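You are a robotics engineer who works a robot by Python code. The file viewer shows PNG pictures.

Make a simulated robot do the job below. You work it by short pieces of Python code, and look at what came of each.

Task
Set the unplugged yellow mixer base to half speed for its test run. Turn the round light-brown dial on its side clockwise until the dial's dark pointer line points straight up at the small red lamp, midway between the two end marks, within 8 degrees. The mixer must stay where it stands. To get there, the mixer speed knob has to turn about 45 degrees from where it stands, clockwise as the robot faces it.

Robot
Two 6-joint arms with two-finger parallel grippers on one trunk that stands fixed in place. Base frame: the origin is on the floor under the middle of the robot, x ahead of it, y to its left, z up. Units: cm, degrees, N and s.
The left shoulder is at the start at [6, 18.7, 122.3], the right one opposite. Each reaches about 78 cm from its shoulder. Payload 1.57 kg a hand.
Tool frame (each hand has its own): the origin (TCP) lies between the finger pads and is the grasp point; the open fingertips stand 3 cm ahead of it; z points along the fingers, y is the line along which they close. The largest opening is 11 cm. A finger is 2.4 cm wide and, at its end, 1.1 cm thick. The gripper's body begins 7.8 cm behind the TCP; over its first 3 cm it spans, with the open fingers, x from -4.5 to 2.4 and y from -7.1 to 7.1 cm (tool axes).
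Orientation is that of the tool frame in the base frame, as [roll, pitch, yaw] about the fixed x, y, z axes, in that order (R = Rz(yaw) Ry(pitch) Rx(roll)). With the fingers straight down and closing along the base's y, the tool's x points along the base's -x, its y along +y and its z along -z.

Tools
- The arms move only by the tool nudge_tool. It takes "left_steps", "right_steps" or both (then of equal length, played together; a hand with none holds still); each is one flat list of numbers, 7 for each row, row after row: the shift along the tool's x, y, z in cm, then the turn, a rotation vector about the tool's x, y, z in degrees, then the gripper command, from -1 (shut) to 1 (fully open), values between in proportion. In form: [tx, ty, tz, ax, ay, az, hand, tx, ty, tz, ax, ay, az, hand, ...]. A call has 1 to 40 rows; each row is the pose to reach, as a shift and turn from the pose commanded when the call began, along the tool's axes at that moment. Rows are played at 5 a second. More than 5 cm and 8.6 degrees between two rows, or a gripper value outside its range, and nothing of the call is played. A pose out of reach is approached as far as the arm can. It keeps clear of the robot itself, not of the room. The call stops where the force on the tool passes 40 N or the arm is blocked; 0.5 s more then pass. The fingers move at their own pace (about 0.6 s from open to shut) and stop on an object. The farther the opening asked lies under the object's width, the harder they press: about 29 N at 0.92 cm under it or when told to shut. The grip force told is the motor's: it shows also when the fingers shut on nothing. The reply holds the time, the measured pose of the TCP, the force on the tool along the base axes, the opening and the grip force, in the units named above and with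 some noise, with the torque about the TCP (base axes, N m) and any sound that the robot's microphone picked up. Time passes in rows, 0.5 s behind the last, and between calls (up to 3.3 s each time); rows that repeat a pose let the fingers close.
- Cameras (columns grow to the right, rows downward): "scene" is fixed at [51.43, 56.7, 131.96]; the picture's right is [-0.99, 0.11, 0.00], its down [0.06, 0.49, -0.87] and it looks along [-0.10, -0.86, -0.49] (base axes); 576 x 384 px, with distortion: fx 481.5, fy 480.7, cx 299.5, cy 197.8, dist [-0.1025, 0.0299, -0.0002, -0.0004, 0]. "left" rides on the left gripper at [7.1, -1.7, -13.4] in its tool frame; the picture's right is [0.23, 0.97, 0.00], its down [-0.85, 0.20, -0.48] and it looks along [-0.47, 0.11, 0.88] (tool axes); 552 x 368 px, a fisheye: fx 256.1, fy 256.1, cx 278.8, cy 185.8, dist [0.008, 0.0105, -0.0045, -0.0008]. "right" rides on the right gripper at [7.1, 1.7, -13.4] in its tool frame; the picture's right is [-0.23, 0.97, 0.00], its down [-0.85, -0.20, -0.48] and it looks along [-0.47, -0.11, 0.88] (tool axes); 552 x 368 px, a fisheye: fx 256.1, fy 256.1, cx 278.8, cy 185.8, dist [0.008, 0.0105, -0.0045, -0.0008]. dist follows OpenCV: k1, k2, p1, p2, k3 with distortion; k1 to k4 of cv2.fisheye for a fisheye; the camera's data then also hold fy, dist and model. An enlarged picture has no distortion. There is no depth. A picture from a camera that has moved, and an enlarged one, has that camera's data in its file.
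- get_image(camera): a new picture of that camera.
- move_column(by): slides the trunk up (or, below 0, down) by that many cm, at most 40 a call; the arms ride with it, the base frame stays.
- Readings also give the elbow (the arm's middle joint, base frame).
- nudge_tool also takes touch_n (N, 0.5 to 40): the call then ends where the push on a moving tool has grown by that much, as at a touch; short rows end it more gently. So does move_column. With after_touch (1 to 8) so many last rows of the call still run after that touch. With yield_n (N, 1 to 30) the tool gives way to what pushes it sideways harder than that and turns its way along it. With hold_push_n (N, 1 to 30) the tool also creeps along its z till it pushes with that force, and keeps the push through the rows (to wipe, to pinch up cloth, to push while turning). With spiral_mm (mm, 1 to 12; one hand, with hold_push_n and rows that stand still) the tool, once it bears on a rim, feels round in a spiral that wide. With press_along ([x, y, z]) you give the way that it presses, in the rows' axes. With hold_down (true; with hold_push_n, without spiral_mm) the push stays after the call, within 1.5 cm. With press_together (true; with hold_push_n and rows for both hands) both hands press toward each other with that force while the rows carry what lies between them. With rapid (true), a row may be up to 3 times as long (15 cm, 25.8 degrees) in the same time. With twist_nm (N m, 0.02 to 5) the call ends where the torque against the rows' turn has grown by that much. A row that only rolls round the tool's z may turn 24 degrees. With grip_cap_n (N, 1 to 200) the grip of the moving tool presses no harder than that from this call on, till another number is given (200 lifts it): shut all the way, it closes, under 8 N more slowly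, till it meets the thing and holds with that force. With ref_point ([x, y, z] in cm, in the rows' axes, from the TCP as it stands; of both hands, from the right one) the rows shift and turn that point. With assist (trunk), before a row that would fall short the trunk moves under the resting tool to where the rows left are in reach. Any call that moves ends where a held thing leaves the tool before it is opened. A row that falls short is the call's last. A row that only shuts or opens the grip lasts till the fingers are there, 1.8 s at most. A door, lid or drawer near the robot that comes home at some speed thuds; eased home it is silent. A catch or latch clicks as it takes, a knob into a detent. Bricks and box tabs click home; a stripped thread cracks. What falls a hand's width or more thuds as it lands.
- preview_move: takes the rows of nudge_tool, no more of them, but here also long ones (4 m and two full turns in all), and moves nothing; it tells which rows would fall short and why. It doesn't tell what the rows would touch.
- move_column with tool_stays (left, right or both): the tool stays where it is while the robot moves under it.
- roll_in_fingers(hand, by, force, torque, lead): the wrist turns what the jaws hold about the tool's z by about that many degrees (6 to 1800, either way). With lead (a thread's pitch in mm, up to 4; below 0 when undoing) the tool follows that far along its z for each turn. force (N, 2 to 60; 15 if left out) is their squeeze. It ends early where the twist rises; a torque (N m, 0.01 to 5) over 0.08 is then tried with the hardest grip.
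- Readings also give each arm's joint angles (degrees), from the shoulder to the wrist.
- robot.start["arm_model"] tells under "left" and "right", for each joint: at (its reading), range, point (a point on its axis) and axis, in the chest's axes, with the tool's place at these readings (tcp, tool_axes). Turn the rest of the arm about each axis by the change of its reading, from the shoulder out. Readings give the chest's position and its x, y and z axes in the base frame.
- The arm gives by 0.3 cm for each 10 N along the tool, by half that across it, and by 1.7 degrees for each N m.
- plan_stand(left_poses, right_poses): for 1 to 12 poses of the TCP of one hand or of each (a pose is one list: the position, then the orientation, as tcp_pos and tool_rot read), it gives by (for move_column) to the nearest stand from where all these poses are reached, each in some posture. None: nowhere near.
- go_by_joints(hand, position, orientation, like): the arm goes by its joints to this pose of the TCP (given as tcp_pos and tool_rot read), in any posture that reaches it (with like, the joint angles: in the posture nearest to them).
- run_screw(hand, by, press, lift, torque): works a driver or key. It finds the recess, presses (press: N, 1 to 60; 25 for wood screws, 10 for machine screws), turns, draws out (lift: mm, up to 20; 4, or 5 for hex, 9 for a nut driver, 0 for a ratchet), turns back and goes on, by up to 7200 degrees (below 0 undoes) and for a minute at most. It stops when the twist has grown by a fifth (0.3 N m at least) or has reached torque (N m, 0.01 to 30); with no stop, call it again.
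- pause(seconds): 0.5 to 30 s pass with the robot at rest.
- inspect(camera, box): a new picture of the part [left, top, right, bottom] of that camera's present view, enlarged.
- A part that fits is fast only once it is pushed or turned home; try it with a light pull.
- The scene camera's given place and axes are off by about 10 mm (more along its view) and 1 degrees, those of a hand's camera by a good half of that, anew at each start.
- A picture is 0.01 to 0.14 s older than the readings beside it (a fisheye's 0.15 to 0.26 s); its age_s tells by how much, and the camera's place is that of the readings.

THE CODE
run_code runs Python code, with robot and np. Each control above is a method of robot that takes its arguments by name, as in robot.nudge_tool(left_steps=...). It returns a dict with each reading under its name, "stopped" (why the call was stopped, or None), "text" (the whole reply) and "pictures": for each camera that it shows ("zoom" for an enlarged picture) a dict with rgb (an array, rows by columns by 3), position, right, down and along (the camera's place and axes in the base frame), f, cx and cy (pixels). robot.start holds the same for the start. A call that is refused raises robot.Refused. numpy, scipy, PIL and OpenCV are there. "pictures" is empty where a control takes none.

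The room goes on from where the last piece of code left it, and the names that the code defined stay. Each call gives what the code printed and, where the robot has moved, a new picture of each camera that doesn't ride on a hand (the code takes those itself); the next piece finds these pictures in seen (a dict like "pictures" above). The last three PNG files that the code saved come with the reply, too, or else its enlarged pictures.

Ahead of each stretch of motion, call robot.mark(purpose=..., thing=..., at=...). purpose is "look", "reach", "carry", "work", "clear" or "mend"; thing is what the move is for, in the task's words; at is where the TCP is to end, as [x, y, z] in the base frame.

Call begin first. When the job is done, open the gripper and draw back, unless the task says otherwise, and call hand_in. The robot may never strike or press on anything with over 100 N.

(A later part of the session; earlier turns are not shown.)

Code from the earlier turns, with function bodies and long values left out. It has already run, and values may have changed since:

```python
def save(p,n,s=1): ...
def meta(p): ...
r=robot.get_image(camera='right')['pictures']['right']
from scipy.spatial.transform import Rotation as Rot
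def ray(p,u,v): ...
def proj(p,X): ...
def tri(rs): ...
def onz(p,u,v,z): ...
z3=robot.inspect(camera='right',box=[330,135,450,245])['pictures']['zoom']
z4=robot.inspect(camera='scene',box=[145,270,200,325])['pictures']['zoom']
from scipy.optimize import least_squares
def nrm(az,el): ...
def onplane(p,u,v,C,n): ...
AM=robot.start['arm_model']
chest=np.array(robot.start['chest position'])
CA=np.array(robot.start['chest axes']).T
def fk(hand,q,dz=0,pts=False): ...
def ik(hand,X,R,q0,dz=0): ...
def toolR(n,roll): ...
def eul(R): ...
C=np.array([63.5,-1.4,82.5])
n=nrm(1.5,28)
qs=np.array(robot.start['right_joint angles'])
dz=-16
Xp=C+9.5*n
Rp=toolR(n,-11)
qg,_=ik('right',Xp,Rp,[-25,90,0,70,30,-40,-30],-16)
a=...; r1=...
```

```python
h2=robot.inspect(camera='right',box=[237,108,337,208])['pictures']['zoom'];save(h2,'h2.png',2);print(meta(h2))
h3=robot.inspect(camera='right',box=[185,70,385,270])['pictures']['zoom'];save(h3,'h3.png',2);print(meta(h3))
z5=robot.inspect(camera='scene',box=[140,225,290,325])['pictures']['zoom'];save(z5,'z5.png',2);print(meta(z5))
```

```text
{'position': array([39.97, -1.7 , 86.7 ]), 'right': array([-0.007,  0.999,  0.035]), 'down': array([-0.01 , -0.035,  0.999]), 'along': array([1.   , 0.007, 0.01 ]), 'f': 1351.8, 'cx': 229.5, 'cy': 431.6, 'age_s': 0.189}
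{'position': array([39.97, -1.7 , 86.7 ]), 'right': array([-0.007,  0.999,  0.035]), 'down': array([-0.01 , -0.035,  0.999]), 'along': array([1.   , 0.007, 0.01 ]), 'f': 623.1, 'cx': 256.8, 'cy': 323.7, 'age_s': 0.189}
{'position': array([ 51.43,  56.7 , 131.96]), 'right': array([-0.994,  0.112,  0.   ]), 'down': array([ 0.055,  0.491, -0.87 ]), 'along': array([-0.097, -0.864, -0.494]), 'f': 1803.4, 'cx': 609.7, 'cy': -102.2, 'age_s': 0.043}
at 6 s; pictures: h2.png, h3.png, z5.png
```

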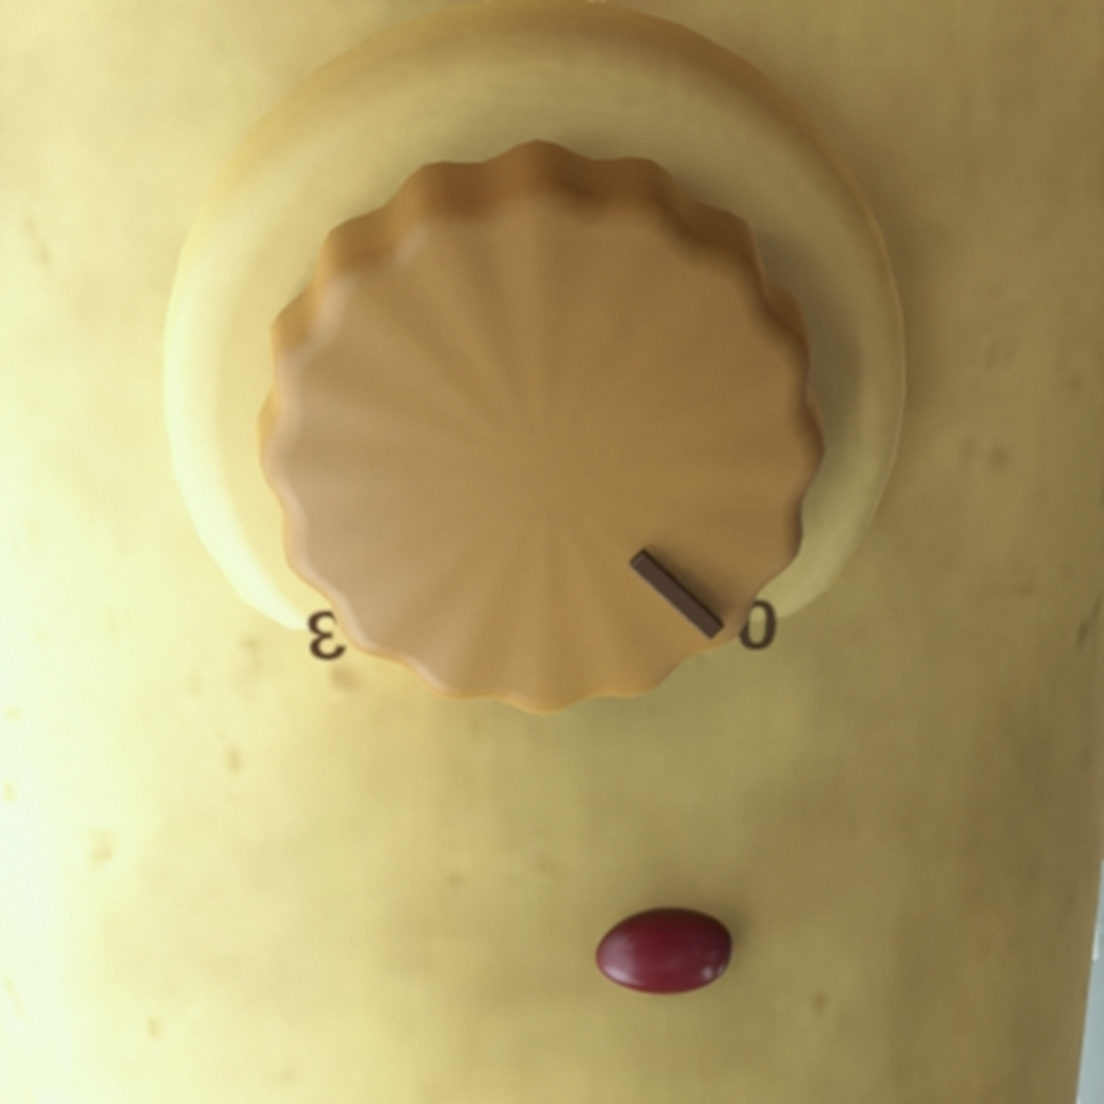

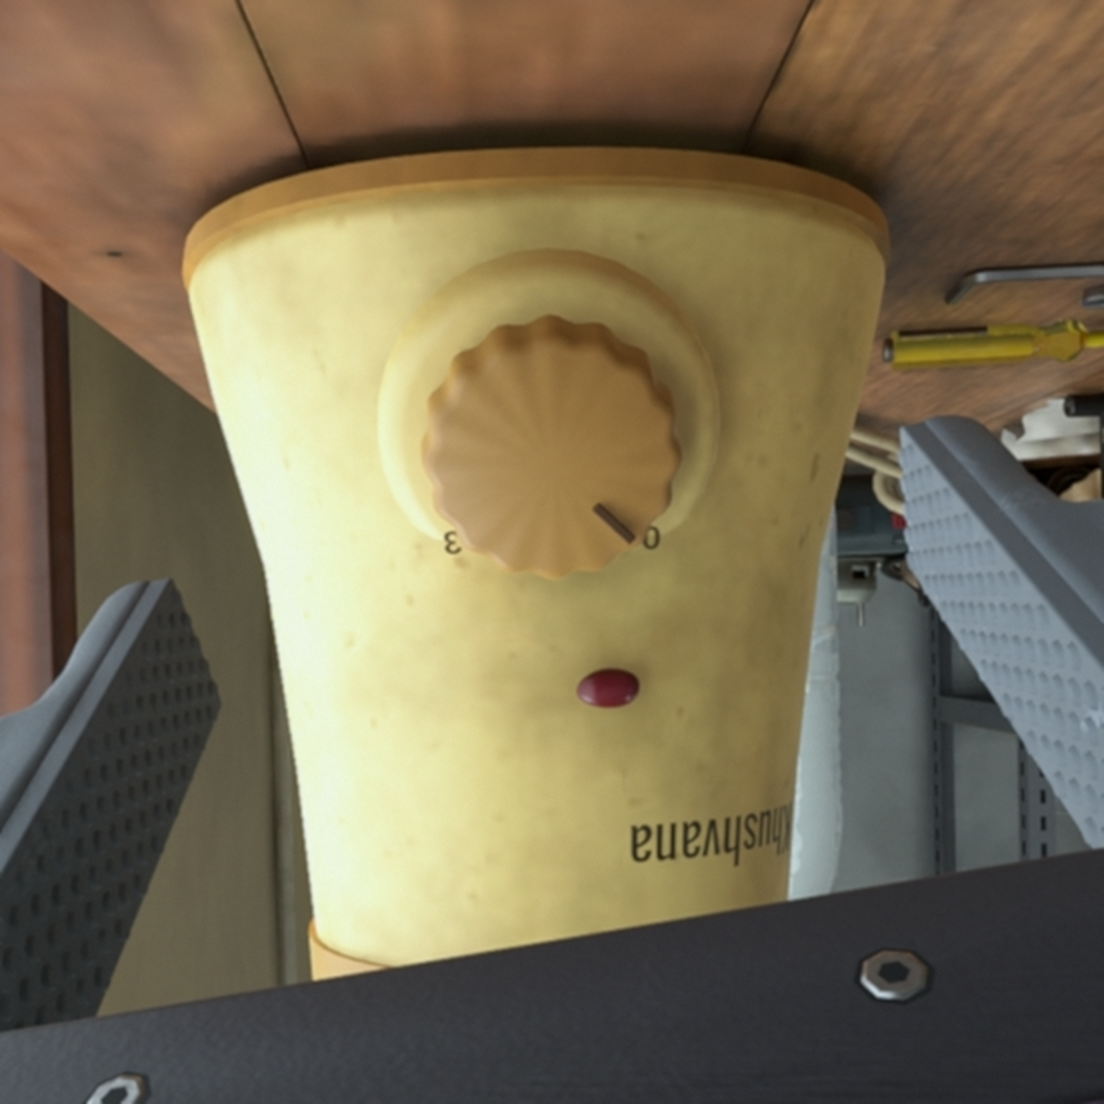

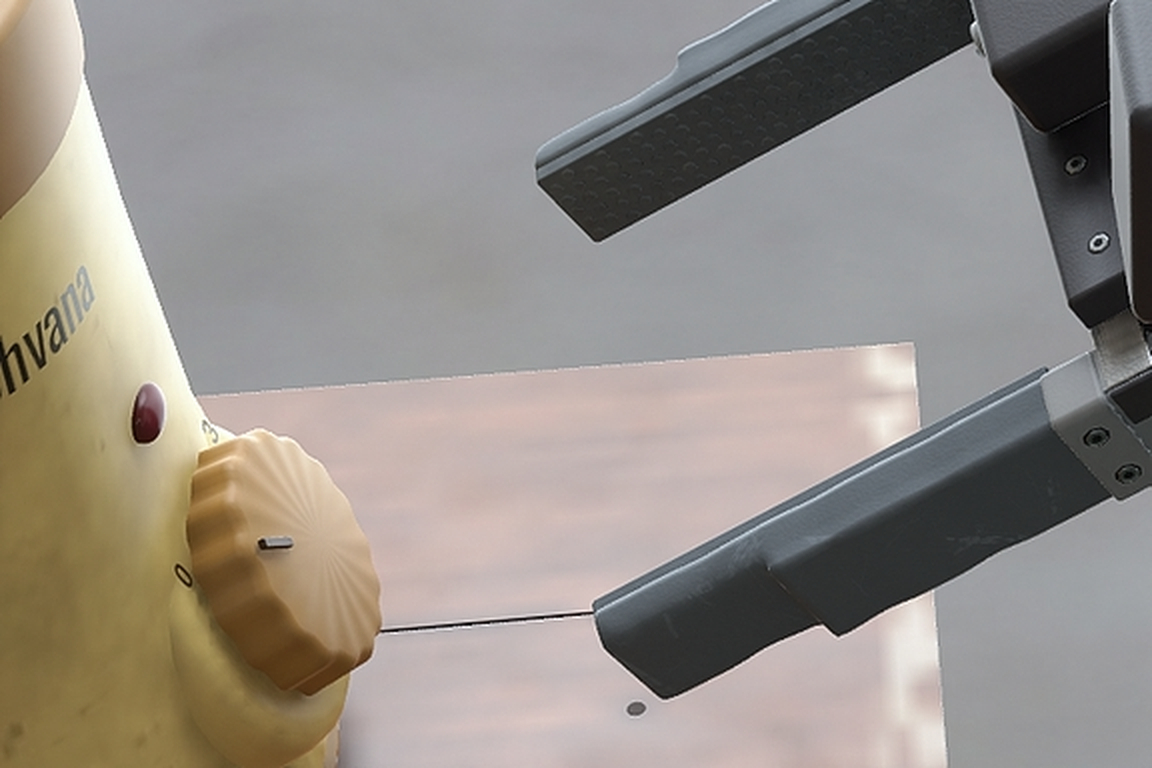

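```python
def pose(a,h='right'): return np.array(a[h+'_tcp_pos']),Rot.from_euler('xyz',a[h+'_tool_rot'],degrees=True).as_matrix()
X1,R1=pose(a);X0,R0=pose(robot.start)
def adj(p,c,R=np.eye(3)):
    q=dict(p);M=Rot.from_rotvec(R@np.radians(c[3:])).as_matrix()
    q['position']=np.array(p['position'])+R@c[:3]
    for k in('right','down','along'):q[k]=M@np.array(p[k])
    return q
def frame(n):
    up=np.array([0,0,1.])-n*n[2];up/=np.linalg.norm(up);return np.cross(up,n),up
free={'0':[('z4',446,422),('h2',757,625)],'3':[('z4',495,162),('h2',326,635)],'lamp':[('z4',383,129),('h2',664,950)],
 'pin':[('z4',642,359),('h2',637,557)],'pout':[('z4',594,364),('h2',716,632)],
 'nail':[('z5',636,709),('r1',525,111),('z3',350,108)],'corner':[('z5',914,342),('r1',177,76),('r',598,213)]}
fing=[('h3',172,580,(1.2,-5.5,3)),('h3',221,700,(-1.2,-5.5,3)),('h3',901,428,(1.2,5.5,3)),('h3',908,548,(-1.2,5.5,3)),
      ('z5',537,180,(-1.2,-5.5,3)),('z5',597,242,(1.2,-5.5,3)),('z5',594,603,(-1.2,5.5,3))]
rid=[('z4',585,158,45),('z4',635,175,67.5),('z4',690,220,90),('z4',740,286,112.5),('z4',778,360,135),('z4',800,445,157.5),('z4',802,512,180),('z4',783,560,-157.5),('z4',752,572,-135),('z4',712,568,-112.5),
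     ('h2',545,714,0),('h2',447,697,22.5),('h2',355,648,45),('h2',289,565,67.5),('h2',264,462,90),('h2',644,692,-22.5),('h2',735,638,-45),('h2',799,552,-67.5),('h2',822,452,-90)]
back=[('h2',539,140,180),('h2',428,164,157.5),('h2',652,159,-157.5),('h2',330,233,135),('h2',747,222,-135),('h2',273,325,112.5),('z4',625,630,-112.5),('z4',672,640,-135)]
names=list(free)
def cams(x):
    cs,ch=x[:6],x[6:12]
    return {'z4':adj(z4,cs),'z5':adj(z5,cs),'h2':adj(h2,ch,R1),'h3':adj(h3,ch,R1),'r1':adj(r1,ch,R1),'r':adj(r,ch,R0),'z3':adj(z3,ch,R0)}
def res(x):
    K=cams(x);o=[x[:3]/1.0,x[3:6]/1.0,x[6:9]/.5,x[9:12]/.6]
    Cc=x[12:15];nn=nrm(x[15],x[16]);rt,up=frame(nn);rr,ph,dp,rb=x[17:21]
    def e(c,u,v,X,s=2): o.append((proj(K[c],X)[0]-[u/2-.25,v/2-.25])/s)
    for c,u,v,t in fing: e(c,u,v,X1+R1@t,2.5)
    for c,u,v,t in rid: t=np.radians(t+ph);e(c,u,v,Cc+rr*(np.sin(t)*rt+np.cos(t)*up))
    for c,u,v,t in back: t=np.radians(t+ph);e(c,u,v,Cc-dp*nn+rb*(np.sin(t)*rt+np.cos(t)*up))
    for i,k in enumerate(names):
        for c,u,v in free[k]: e(c,u,v,x[21+3*i:24+3*i],1.5)
    return np.concatenate(o)
K=cams(np.zeros(12))
x0=np.r_[np.zeros(12),C,0,28,2.5,0,1.2,2.6,np.concatenate([tri([ray(K[c],u/2,v/2) for c,u,v in free[k]])[0] for k in names])]
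s=least_squares(res,x0);x=s.x;xb=x.copy()
sd=np.sqrt(np.diag(np.linalg.inv(s.jac.T@s.jac)))
print('rms',np.std(s.fun),np.abs(s.fun).max());print(x[:6],x[6:12]);print(x[12:21],sd[12:21])
Cf=x[12:15];nf=nrm(x[15],x[16]);rt,up=frame(nf)
for i,k in enumerate(names):
    P=x[21+3*i:24+3*i];d=(P-Cf)@np.array([rt,up,nf]).T;print(k,P,d,np.degrees(np.arctan2(d[0],d[1])).round(1))
print('in tool',R1.T@(Cf-X1))
K=cams(x)
for c,u,v,t in fing: print(c,u,v,proj(K[c],X1+R1@t)[0]*2)
```

```text
rms 0.7293704868155672 3.156486051914089
[ 0.436 -1.037  0.259  0.614 -0.589 -0.565] [ 0.86  -0.274 -0.88  -0.094 -0.05  -0.081]
[63.751 -1.034 83.006  1.512 27.379  2.552  0.912  1.105  2.697] [0.086 0.044 0.049 0.64  0.803 0.019 0.381 0.038 0.023]
0 [65.72   1.129 84.422] [-2.111  2.189 -1.147] -44.0
3 [65.707 -3.163 84.387] [ 2.18   2.1   -1.051] 46.1
lamp [66.01   0.118 87.637] [-1.093  5.165  0.098] -11.9
pin [63.861 -0.193 83.9  ] [-0.838  0.854  0.294] -44.4
pout [64.208  0.565 84.578] [-1.586  1.625  0.279] -44.3
nail [57.93  -2.95  75.961] [ 1.762 -8.955  1.972] 168.9
corner [ 51.319 -14.76   75.909] [ 13.393 -12.183   8.093] 132.3
in tool [-0.712  0.235  9.374]
h3 172 580 [170.468 572.932]
h3 221 700 [223.189 704.041]
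h3 901 428 [896.33  414.693]
h3 908 548 [909.401 563.282]
z5 537 180 [536.4   182.132]
z5 597 242 [599.407 243.612]
z5 594 603 [591.328 598.642]
at 6 s; pictures: none, as the robot has not moved
```

```python
fing0=list(fing)
for tz in [3.0,3.2]:
  for hw in [1.0,1.05,1.1]:
    fing=[(c,u,v,(np.sign(t[0])*hw,t[1],tz)) for c,u,v,t in fing0]
    s=least_squares(res,xb);x=s.x
    print(tz,hw,'cost',round(s.cost,1),x[:6],x[6:12],'\n   ',x[12:21],'tool',R1.T@(x[12:15]-X1))
f1=robot.inspect(camera='right',box=[180,160,240,220])['pictures']['zoom'];save(f1,'f1.png',1)
f2=robot.inspect(camera='right',box=[335,130,395,190])['pictures']['zoom'];save(f2,'f2.png',1)
```

```text
3.0 1.0 cost 22.4 [ 0.21  -1.103 -0.054  0.475 -0.72  -0.462] [ 0.793 -0.304 -0.831 -0.189  0.037 -0.114] 
    [63.7   -1.018 83.017  1.564 27.36   2.541  0.893  1.101  2.685] tool [-0.701  0.255  9.324]
3.0 1.05 cost 21.5 [ 0.266 -1.093  0.016  0.508 -0.686 -0.487] [ 0.807 -0.298 -0.841 -0.168  0.017 -0.107] 
    [63.712 -1.022 83.015  1.552 27.367  2.543  0.898  1.102  2.687] tool [-0.704  0.251  9.335]
3.0 1.1 cost 22.5 [ 0.323 -1.078  0.092  0.542 -0.654 -0.512] [ 0.823 -0.29  -0.853 -0.145 -0.004 -0.099] 
    [63.724 -1.026 83.012  1.539 27.372  2.546  0.902  1.103  2.69 ] tool [-0.707  0.246  9.347]
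3.2 1.0 cost 23.2 [ 0.357 -1.135  0.025  0.599 -0.809 -0.521] [ 0.904 -0.327 -0.605 -0.301 -0.319 -0.056] 
    [63.873 -0.991 82.961  1.571 27.236  2.543  1.007  1.101  2.685] tool [-0.738  0.271  9.503]
3.2 1.05 cost 22.2 [ 0.414 -1.125  0.094  0.631 -0.776 -0.546] [ 0.919 -0.321 -0.615 -0.28  -0.339 -0.049] 
    [63.885 -0.995 82.959  1.559 27.242  2.545  1.011  1.102  2.687] tool [-0.741  0.266  9.515]
3.2 1.1 cost 23.0 [ 0.471 -1.111  0.169  0.664 -0.743 -0.572] [ 0.935 -0.314 -0.626 -0.257 -0.36  -0.041] 
    [63.897 -0.999 82.957  1.546 27.247  2.548  1.015  1.103  2.69 ] tool [-0.743  0.261  9.527]
at 6 s; pictures: f1.png, f2.png
```

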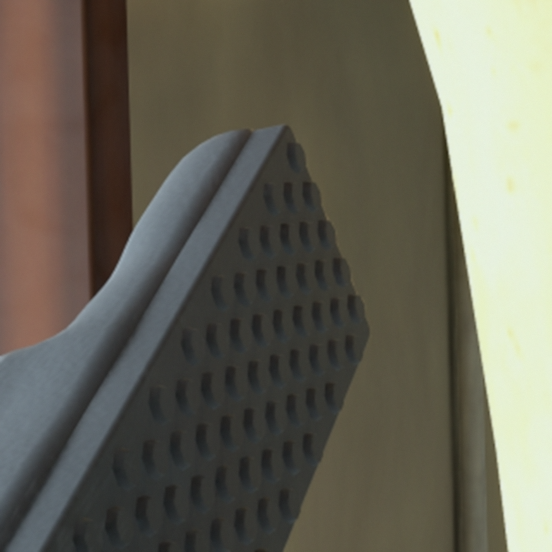

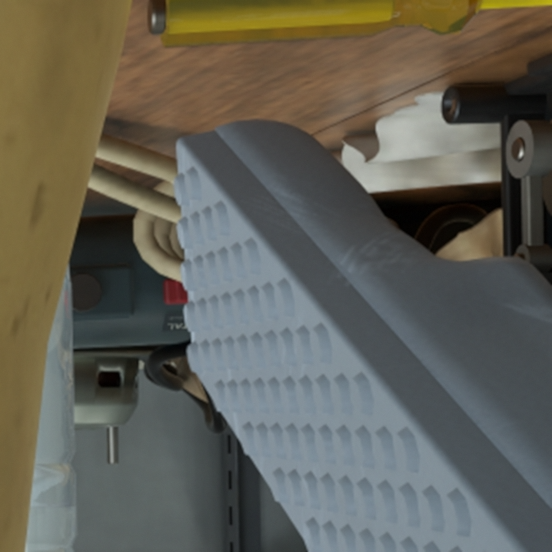

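```python
fing=[(c,u,v,(np.sign(t[0])*1.05,t[1],3.0)) for c,u,v,t in fing0]
xb=least_squares(res,xb).x
Cf=xb[12:15];nf=nrm(xb[15],xb[16]);rt,up=frame(nf)
Xg=Cf+(3-0.8)*nf;Rg=toolR(nf,-21)
d=R1.T@(Xg-X1);w=Rot.from_matrix(R1.T@Rg).as_rotvec(degrees=True);print(Xg,d,w)
sm=lambda t:(lambda t:t*t*(3-2*t))(min(1,max(0,t)))
go=7.2/11*2-1
N=12;rows=[]
for i in range(1,N+1):
    t=i/N;k=sm(t/0.65)
    rows+=[d[0]*k,d[1]*k,d[2]*(0.5*t+0.5*sm(t)),*(w*k),1+(go-1)*k]
robot.mark(purpose='reach',thing='mixer speed dial',at=[float(v) for v in Xg])
a=robot.nudge_tool(right_steps=[float(v) for v in rows],touch_n=4)
def show(a): print(a['stopped'],{k:v for k,v in a.items() if k.startswith('right') or 'sound' in k or k=='time_s'})
show(a)
X2,R2=pose(a)
r2=robot.get_image(camera='right')['pictures']['right']
h4=robot.inspect(camera='right',box=[210,105,370,265])['pictures']['zoom'];save(h4,'h4.png',2)
z6=robot.inspect(camera='scene',box=[140,260,230,330])['pictures']['zoom'];save(z6,'z6.png',2)
```

```text
[61.759 -1.075 84.026] [-0.679  0.252  7.135] [  0.106  -0.638 -10.12 ]
None {'time_s': 9.2, 'right_tcp_pos': [61.73, -0.99, 84.05], 'right_tool_rot': [-145.4, 55.7, -138.6], 'right_wrist_force': [0.5, 0.4, -0.3], 'right_torque': [0.02, 0.03, 0.0], 'right_grip_width': 7.32, 'right_finger_force': 0.1, 'right_joint angles': [-26.6, 59.5, 0.0, 100.5, 32.2, -45.0, -32.8], 'right_elbow': [29.61, -7.38, 118.1], "right joints allow a turn about the tool's z of": [200.0, -140.0]}
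at 9 s; pictures: scene, h4.png, z6.png
```

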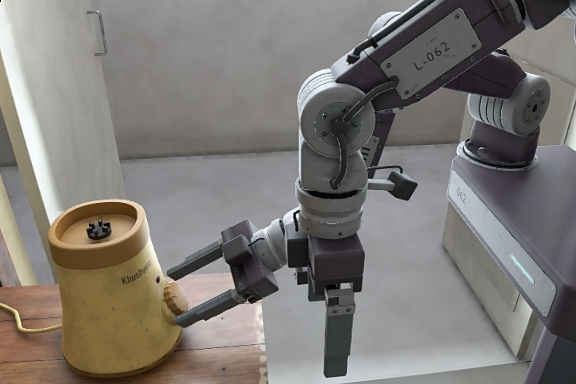

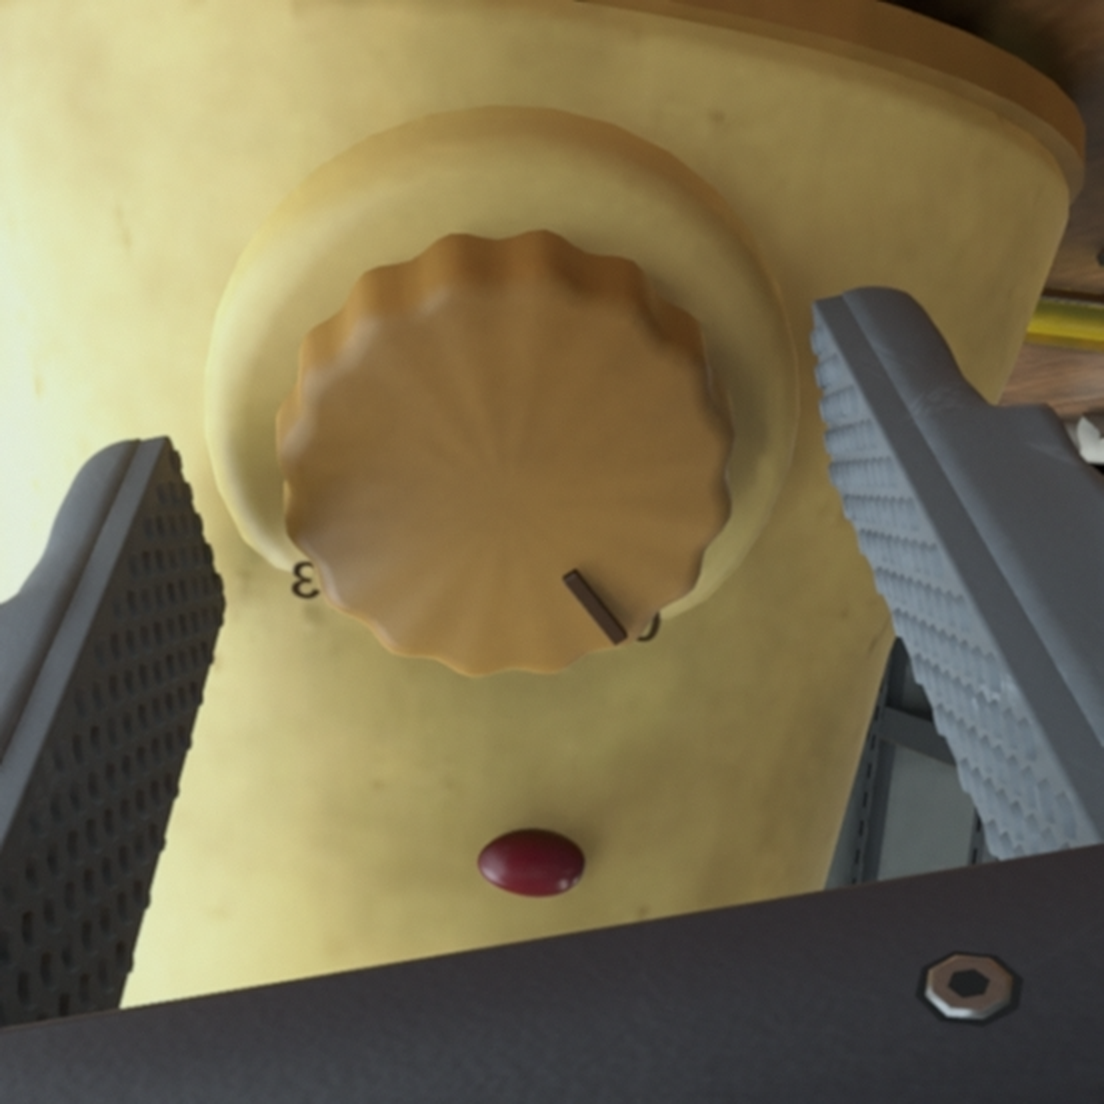

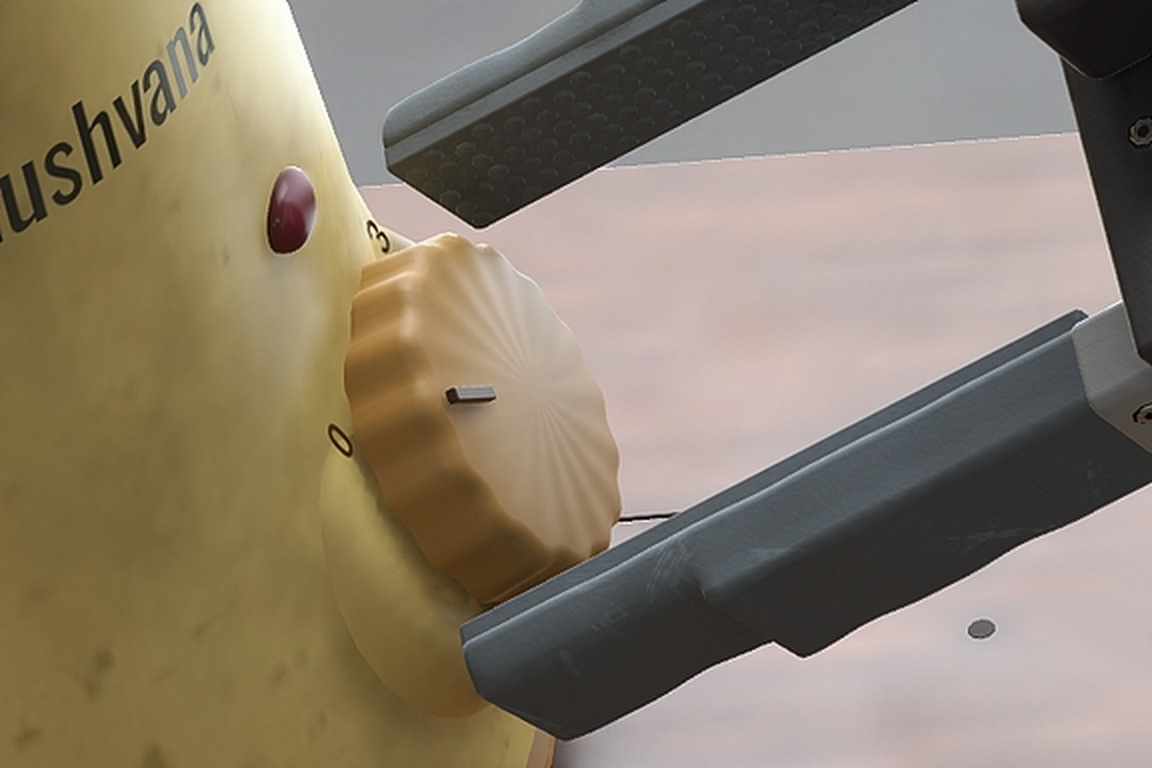

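```python
H=adj(h4,xb[6:12],R2);Z=adj(z6,xb[:6])
T=lambda P:R2.T@(P-X2)
for nm,ph_,pz in [('f-x',(226,600),(388,170)),('f+x',(167,437),(481,229)),('g-x',(829,462),(461,626)),('pin',(570,575),(494,391)),('pout',(620,639),(456,394)),('lamp',(531,862),(291,210)),('3',(305,580),(379,237))]:
    P,e=tri([ray(H,ph_[0]/2-.25,ph_[1]/2-.25),ray(Z,pz[0]/2-.25,pz[1]/2-.25)])
    print(nm,T(P),(P-Cf)@np.array([rt,up,nf]).T,np.round(e,2))
print(T(Cf),R2.T@nf)
```

```text
f-x [-0.992 -3.903  3.064] [ 3.197  2.329 -0.84 ] [0.05 0.05]
f+x [ 1.261 -3.884  3.038] [ 3.993  0.221 -0.804] [0.03 0.03]
g-x [-0.861  3.47   3.145] [-3.632 -0.455 -0.909] [0.04 0.04]
pin [-0.978  0.335  1.994] [-0.751  0.791  0.237] [0. 0.]
pout [-1.944  0.739  2.016] [-1.475  1.546  0.211] [0.01 0.01]
lamp [-5.045 -0.992  2.184] [-0.981  5.062  0.026] [0.01 0.01]
3 [-1.056 -2.915  3.33 ] [ 2.253  2.03  -1.104] [0.01 0.01]
[ 0.029 -0.079  2.235] [ 0.004  0.001 -1.   ]
at 9 s; pictures: none, as the robot has not moved
```

```python
robot.mark(purpose='reach',thing='mixer speed dial',at=[float(v) for v in Xg])
a=robot.nudge_tool(right_steps=[0,0,0,0,0,0,-1],grip_cap_n=18);show(a)
X3,R3=pose(a)
h5=robot.inspect(camera='right',box=[210,105,370,265])['pictures']['zoom'];save(h5,'h5.png',2)
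if a['stopped'] is None and 4.5<a['right_grip_width']<5.7 and a['right_finger_force']>10 and np.linalg.norm(a['right_wrist_force'])<7:
    robot.mark(purpose='work',thing='mixer speed dial',at=[float(v) for v in Xg])
    N=10;rows=[]
    for i in range(1,N+1): rows+=[0,0,0,0,0,44*(0.3*i/N+0.7*sm(i/N)),-1]
    a=robot.nudge_tool(right_steps=rows,twist_nm=0.5);show(a)
    X4,R4=pose(a);print(Rot.from_matrix(R3.T@R4).as_rotvec(degrees=True))
    h6=robot.inspect(camera='right',box=[210,105,370,265])['pictures']['zoom'];save(h6,'h6.png',2)
    z7=robot.inspect(camera='scene',box=[140,260,230,330])['pictures']['zoom'];save(z7,'z7.png',2)
```

```text
None {'time_s': 10.5, 'right_tcp_pos': [61.68, -0.96, 84.05], 'right_tool_rot': [-145.0, 55.8, -138.5], 'right_wrist_force': [-1.2, 1.4, -0.4], 'right_mean force': [-0.19, 0.34, 0.18], 'right_torque': [-0.07, -0.01, -0.08], 'right_grip_width': 5.2, 'right_finger_force': 17.6, 'right_joint angles': [-26.7, 59.6, 0.0, 100.4, 32.5, -45.1, -33.1], 'right_elbow': [29.41, -6.9, 117.72], "right joints allow a turn about the tool's z of": [200.0, -140.0]}
None {'time_s': 12.9, 'right_tcp_pos': [61.69, -0.98, 84.07], 'right_tool_rot': [144.1, 54.8, 139.5], 'right_wrist_force': [0.2, -1.0, -0.7], 'right_torque': [-0.15, 0.13, -0.26], 'right_grip_width': 5.2, 'right_finger_force': 17.6, 'right_joint angles': [-26.9, 59.4, 0.0, 100.5, 33.2, -44.7, 10.1], 'right_elbow': [29.17, -7.01, 118.02], "right joints allow a turn about the tool's z of": [160.0, -180.0]}
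[ 0.197  0.429 43.866]
at 13 s; pictures: scene, h5.png, h6.png, z7.png
```

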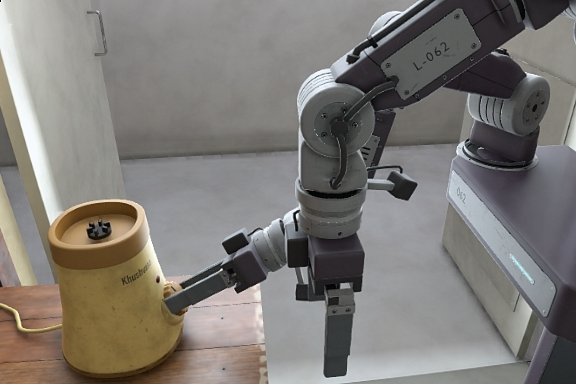

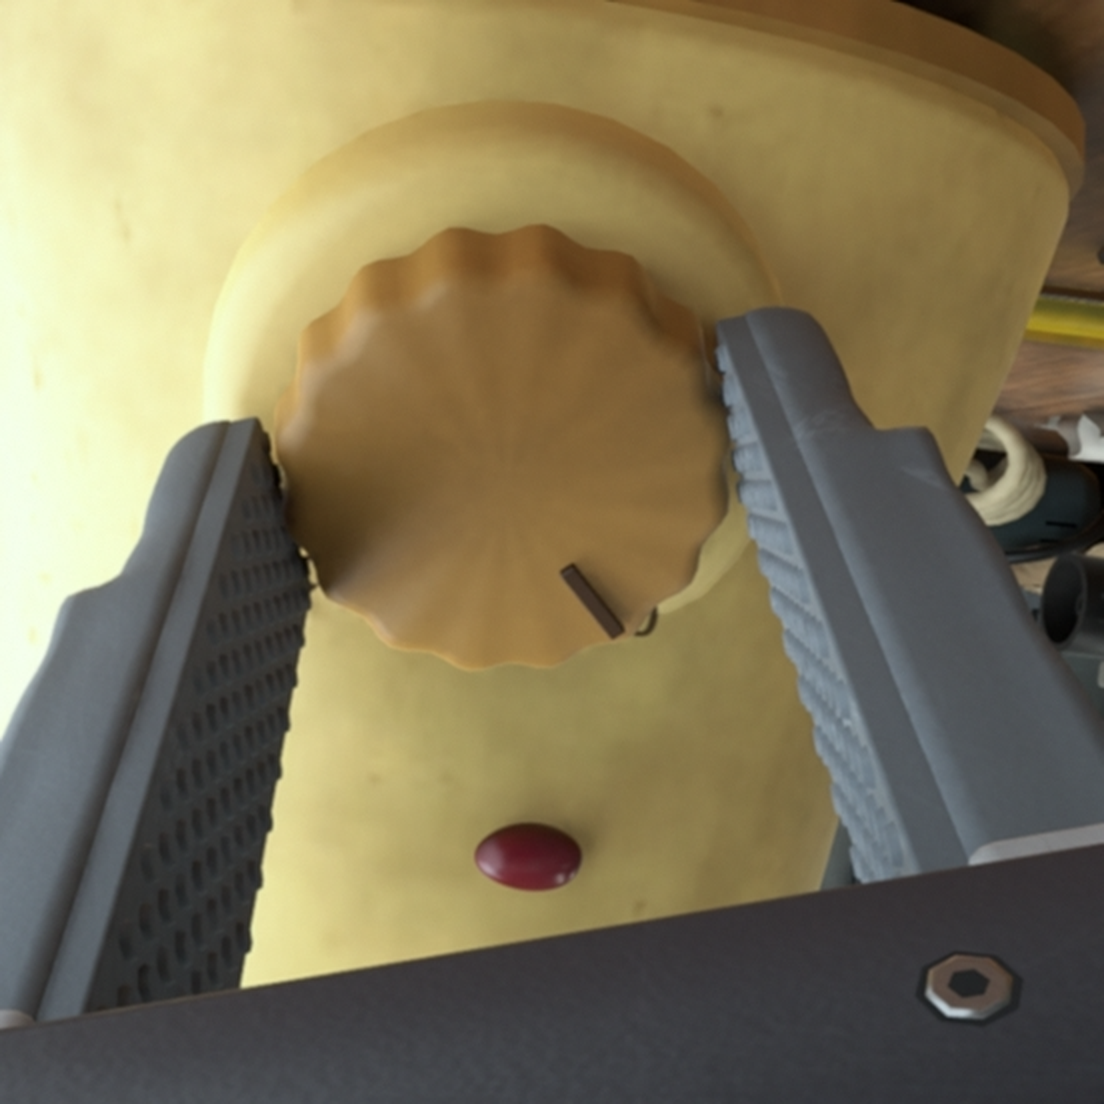

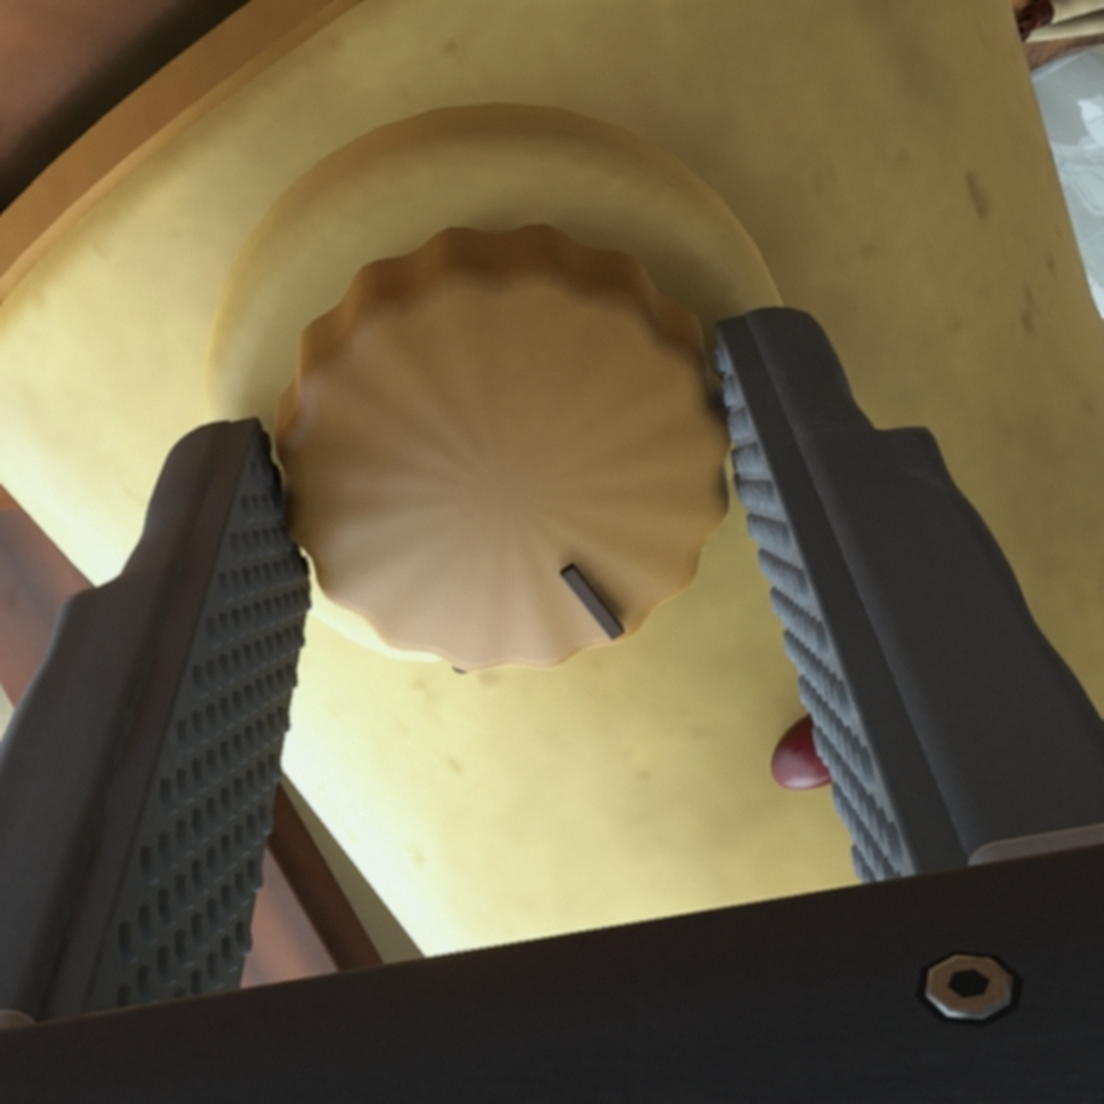

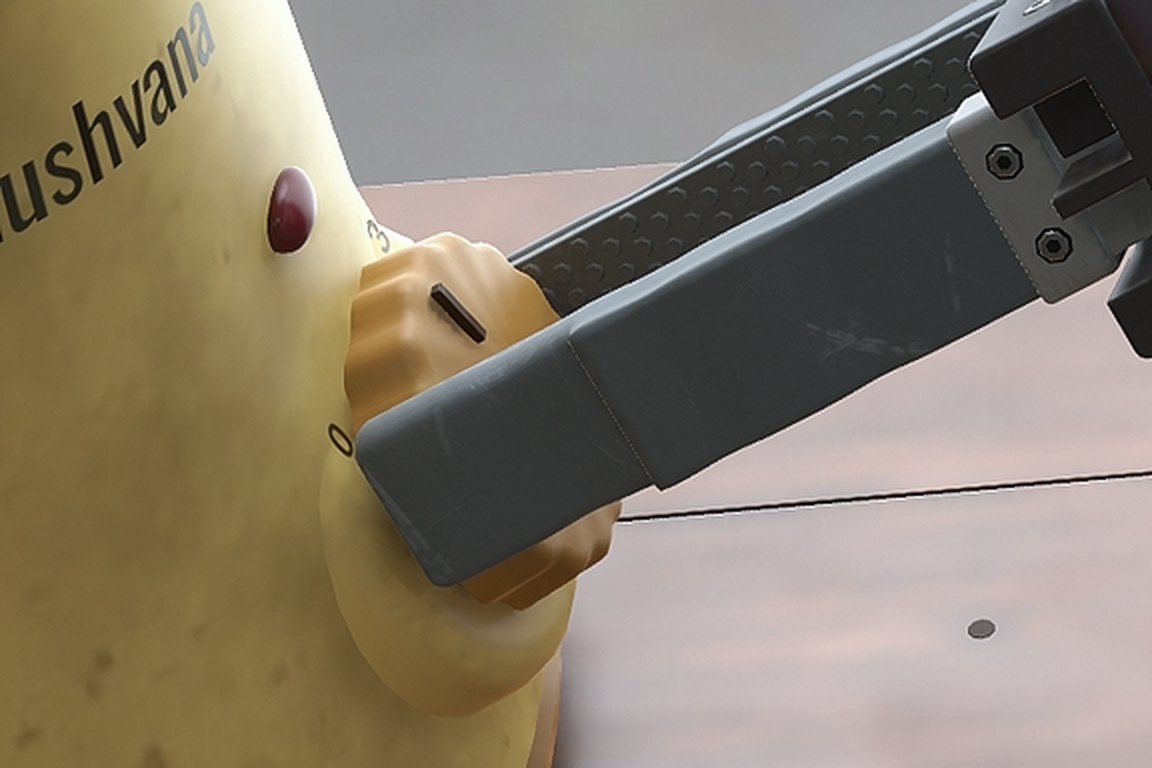

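```python
robot.mark(purpose='clear',thing='mixer speed dial',at=[float(v) for v in X4-9.5*R4[:,2]])
rows=[0,0,0,0,0,0,0.3]
N=7
for i in range(1,N+1): rows+=[0,0,-9.5*sm(i/N),0,0,0,0.3+0.7*sm(i/N)]
a=robot.nudge_tool(right_steps=rows);show(a)
X5,R5=pose(a)
h7=robot.inspect(camera='right',box=[232,100,337,205])['pictures']['zoom'];save(h7,'h7.png',2)
z8=robot.inspect(camera='scene',box=[145,270,200,325])['pictures']['zoom'];save(z8,'z8.png',2)
z9=robot.inspect(camera='scene',box=[0,185,290,384])['pictures']['zoom'];save(z9,'z9.png',2)
```

```text
None {'time_s': 15.2, 'right_tcp_pos': [53.14, -1.32, 88.6], 'right_tool_rot': [143.1, 54.8, 138.8], 'right_wrist_force': [0.0, -0.6, 0.0], 'right_torque': [0.04, 0.03, 0.0], 'right_grip_width': 10.77, 'right_finger_force': 0.0, 'right_joint angles': [-33.3, 45.3, 0.0, 124.1, 35.6, -53.7, 16.1], 'right_elbow': [24.93, -6.35, 123.9], "right joints allow a turn about the tool's z of": [150.0, -180.0]}
at 15 s; pictures: scene, h7.png, z8.png, z9.png
```

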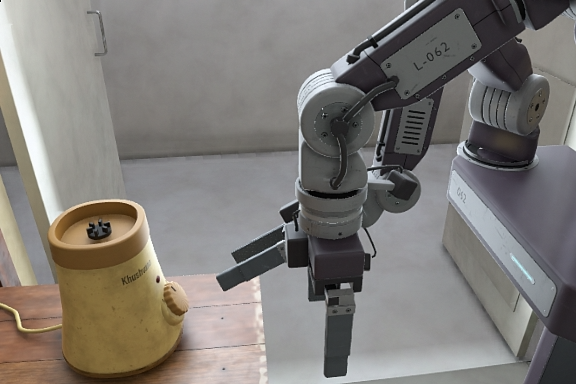

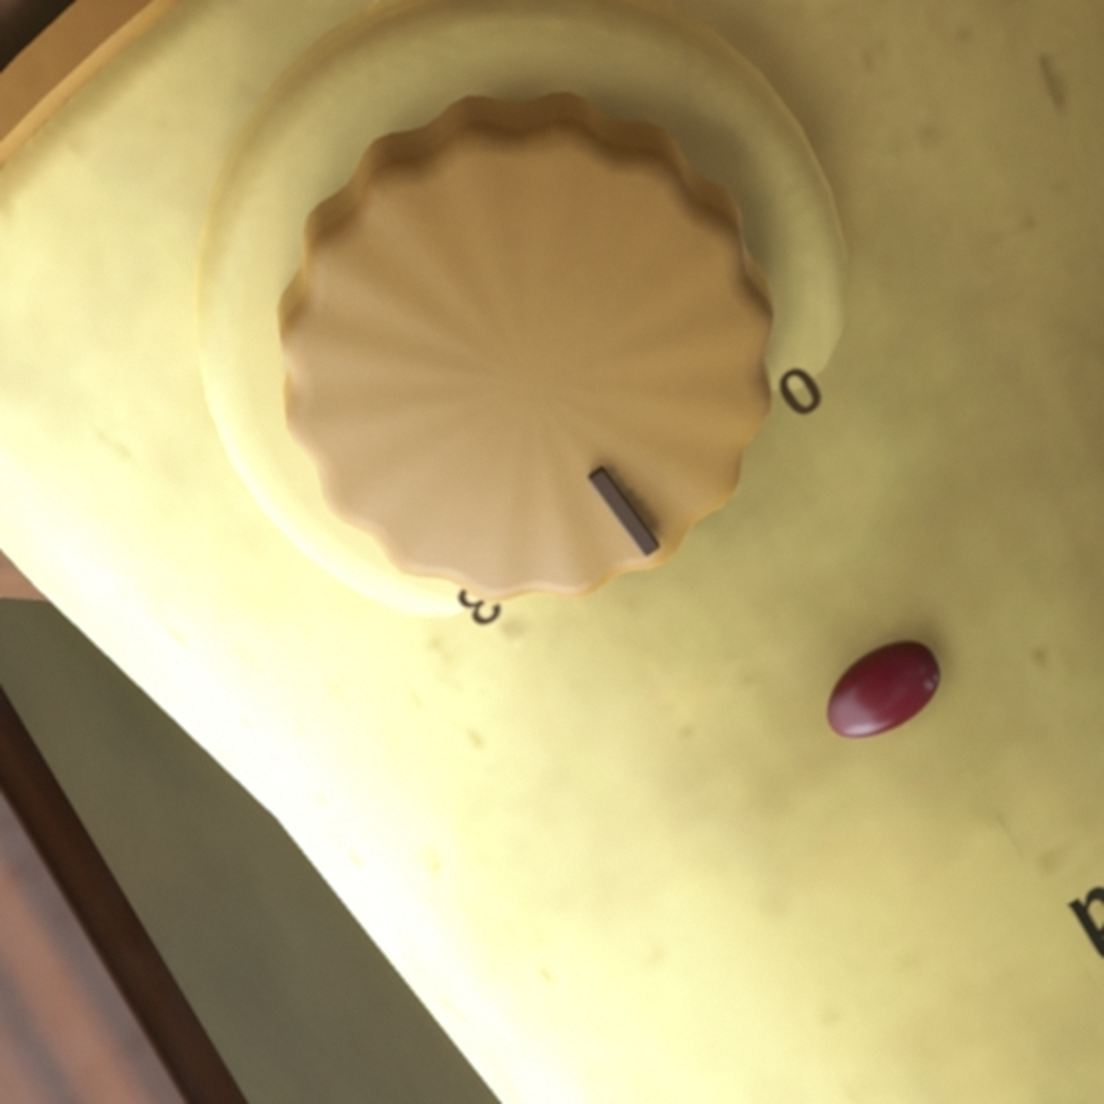

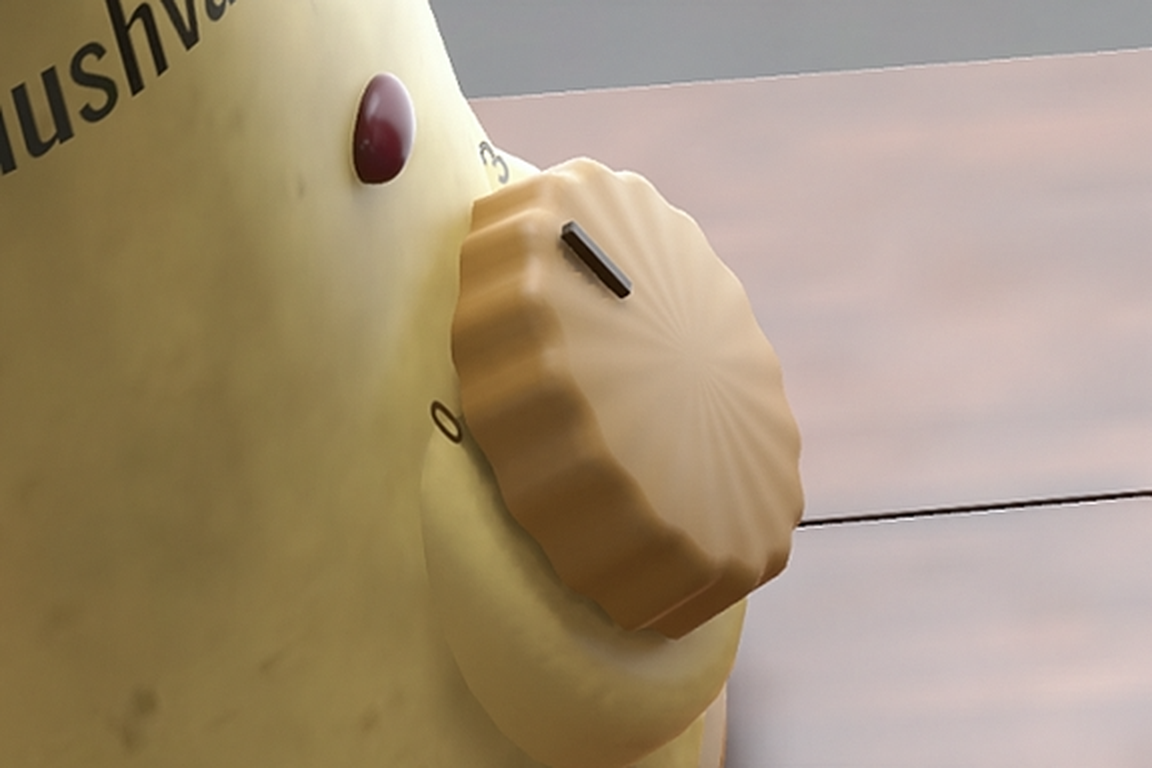

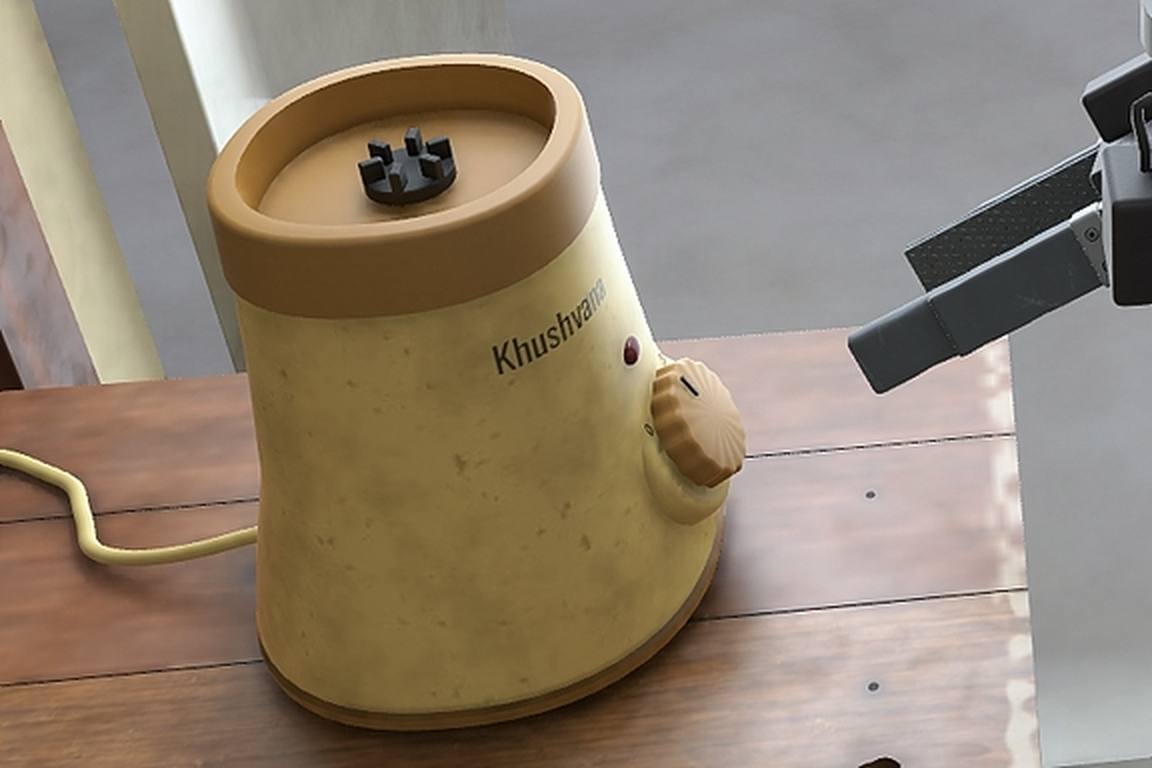

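```python
H=adj(h7,xb[6:12],R5)
B=np.array([rt,up]).T
pp=lambda u,v,h:(onplane(H,u/2-.25,v/2-.25,Cf+h*nf,nf)-Cf)@B
pi_,po=pp(596,473,.28),pp(653,551,.28);m0,m3=pp(800,391,-1.1),pp(479,604,-1.1);lp=pp(884,689,.1)
ang=lambda d:np.degrees(np.arctan2(d[0],d[1]))
c=pi_-(po-pi_)/np.linalg.norm(po-pi_)*1.2
print('pointer',ang(po-pi_),'mid of marks',ang(m3-m0)-90,'marks',ang(m0-c),ang(m3-c),'lamp',ang(lp-c))
```

```text
pointer 0.1577926777033295 mid of marks 0.6458084643727631 marks -44.21662855734325 46.14643294869077 lamp -12.263471674394182
at 15 s; pictures: none, as the robot has not moved
```

Request:
hand_in()

```text
Handed in.
```

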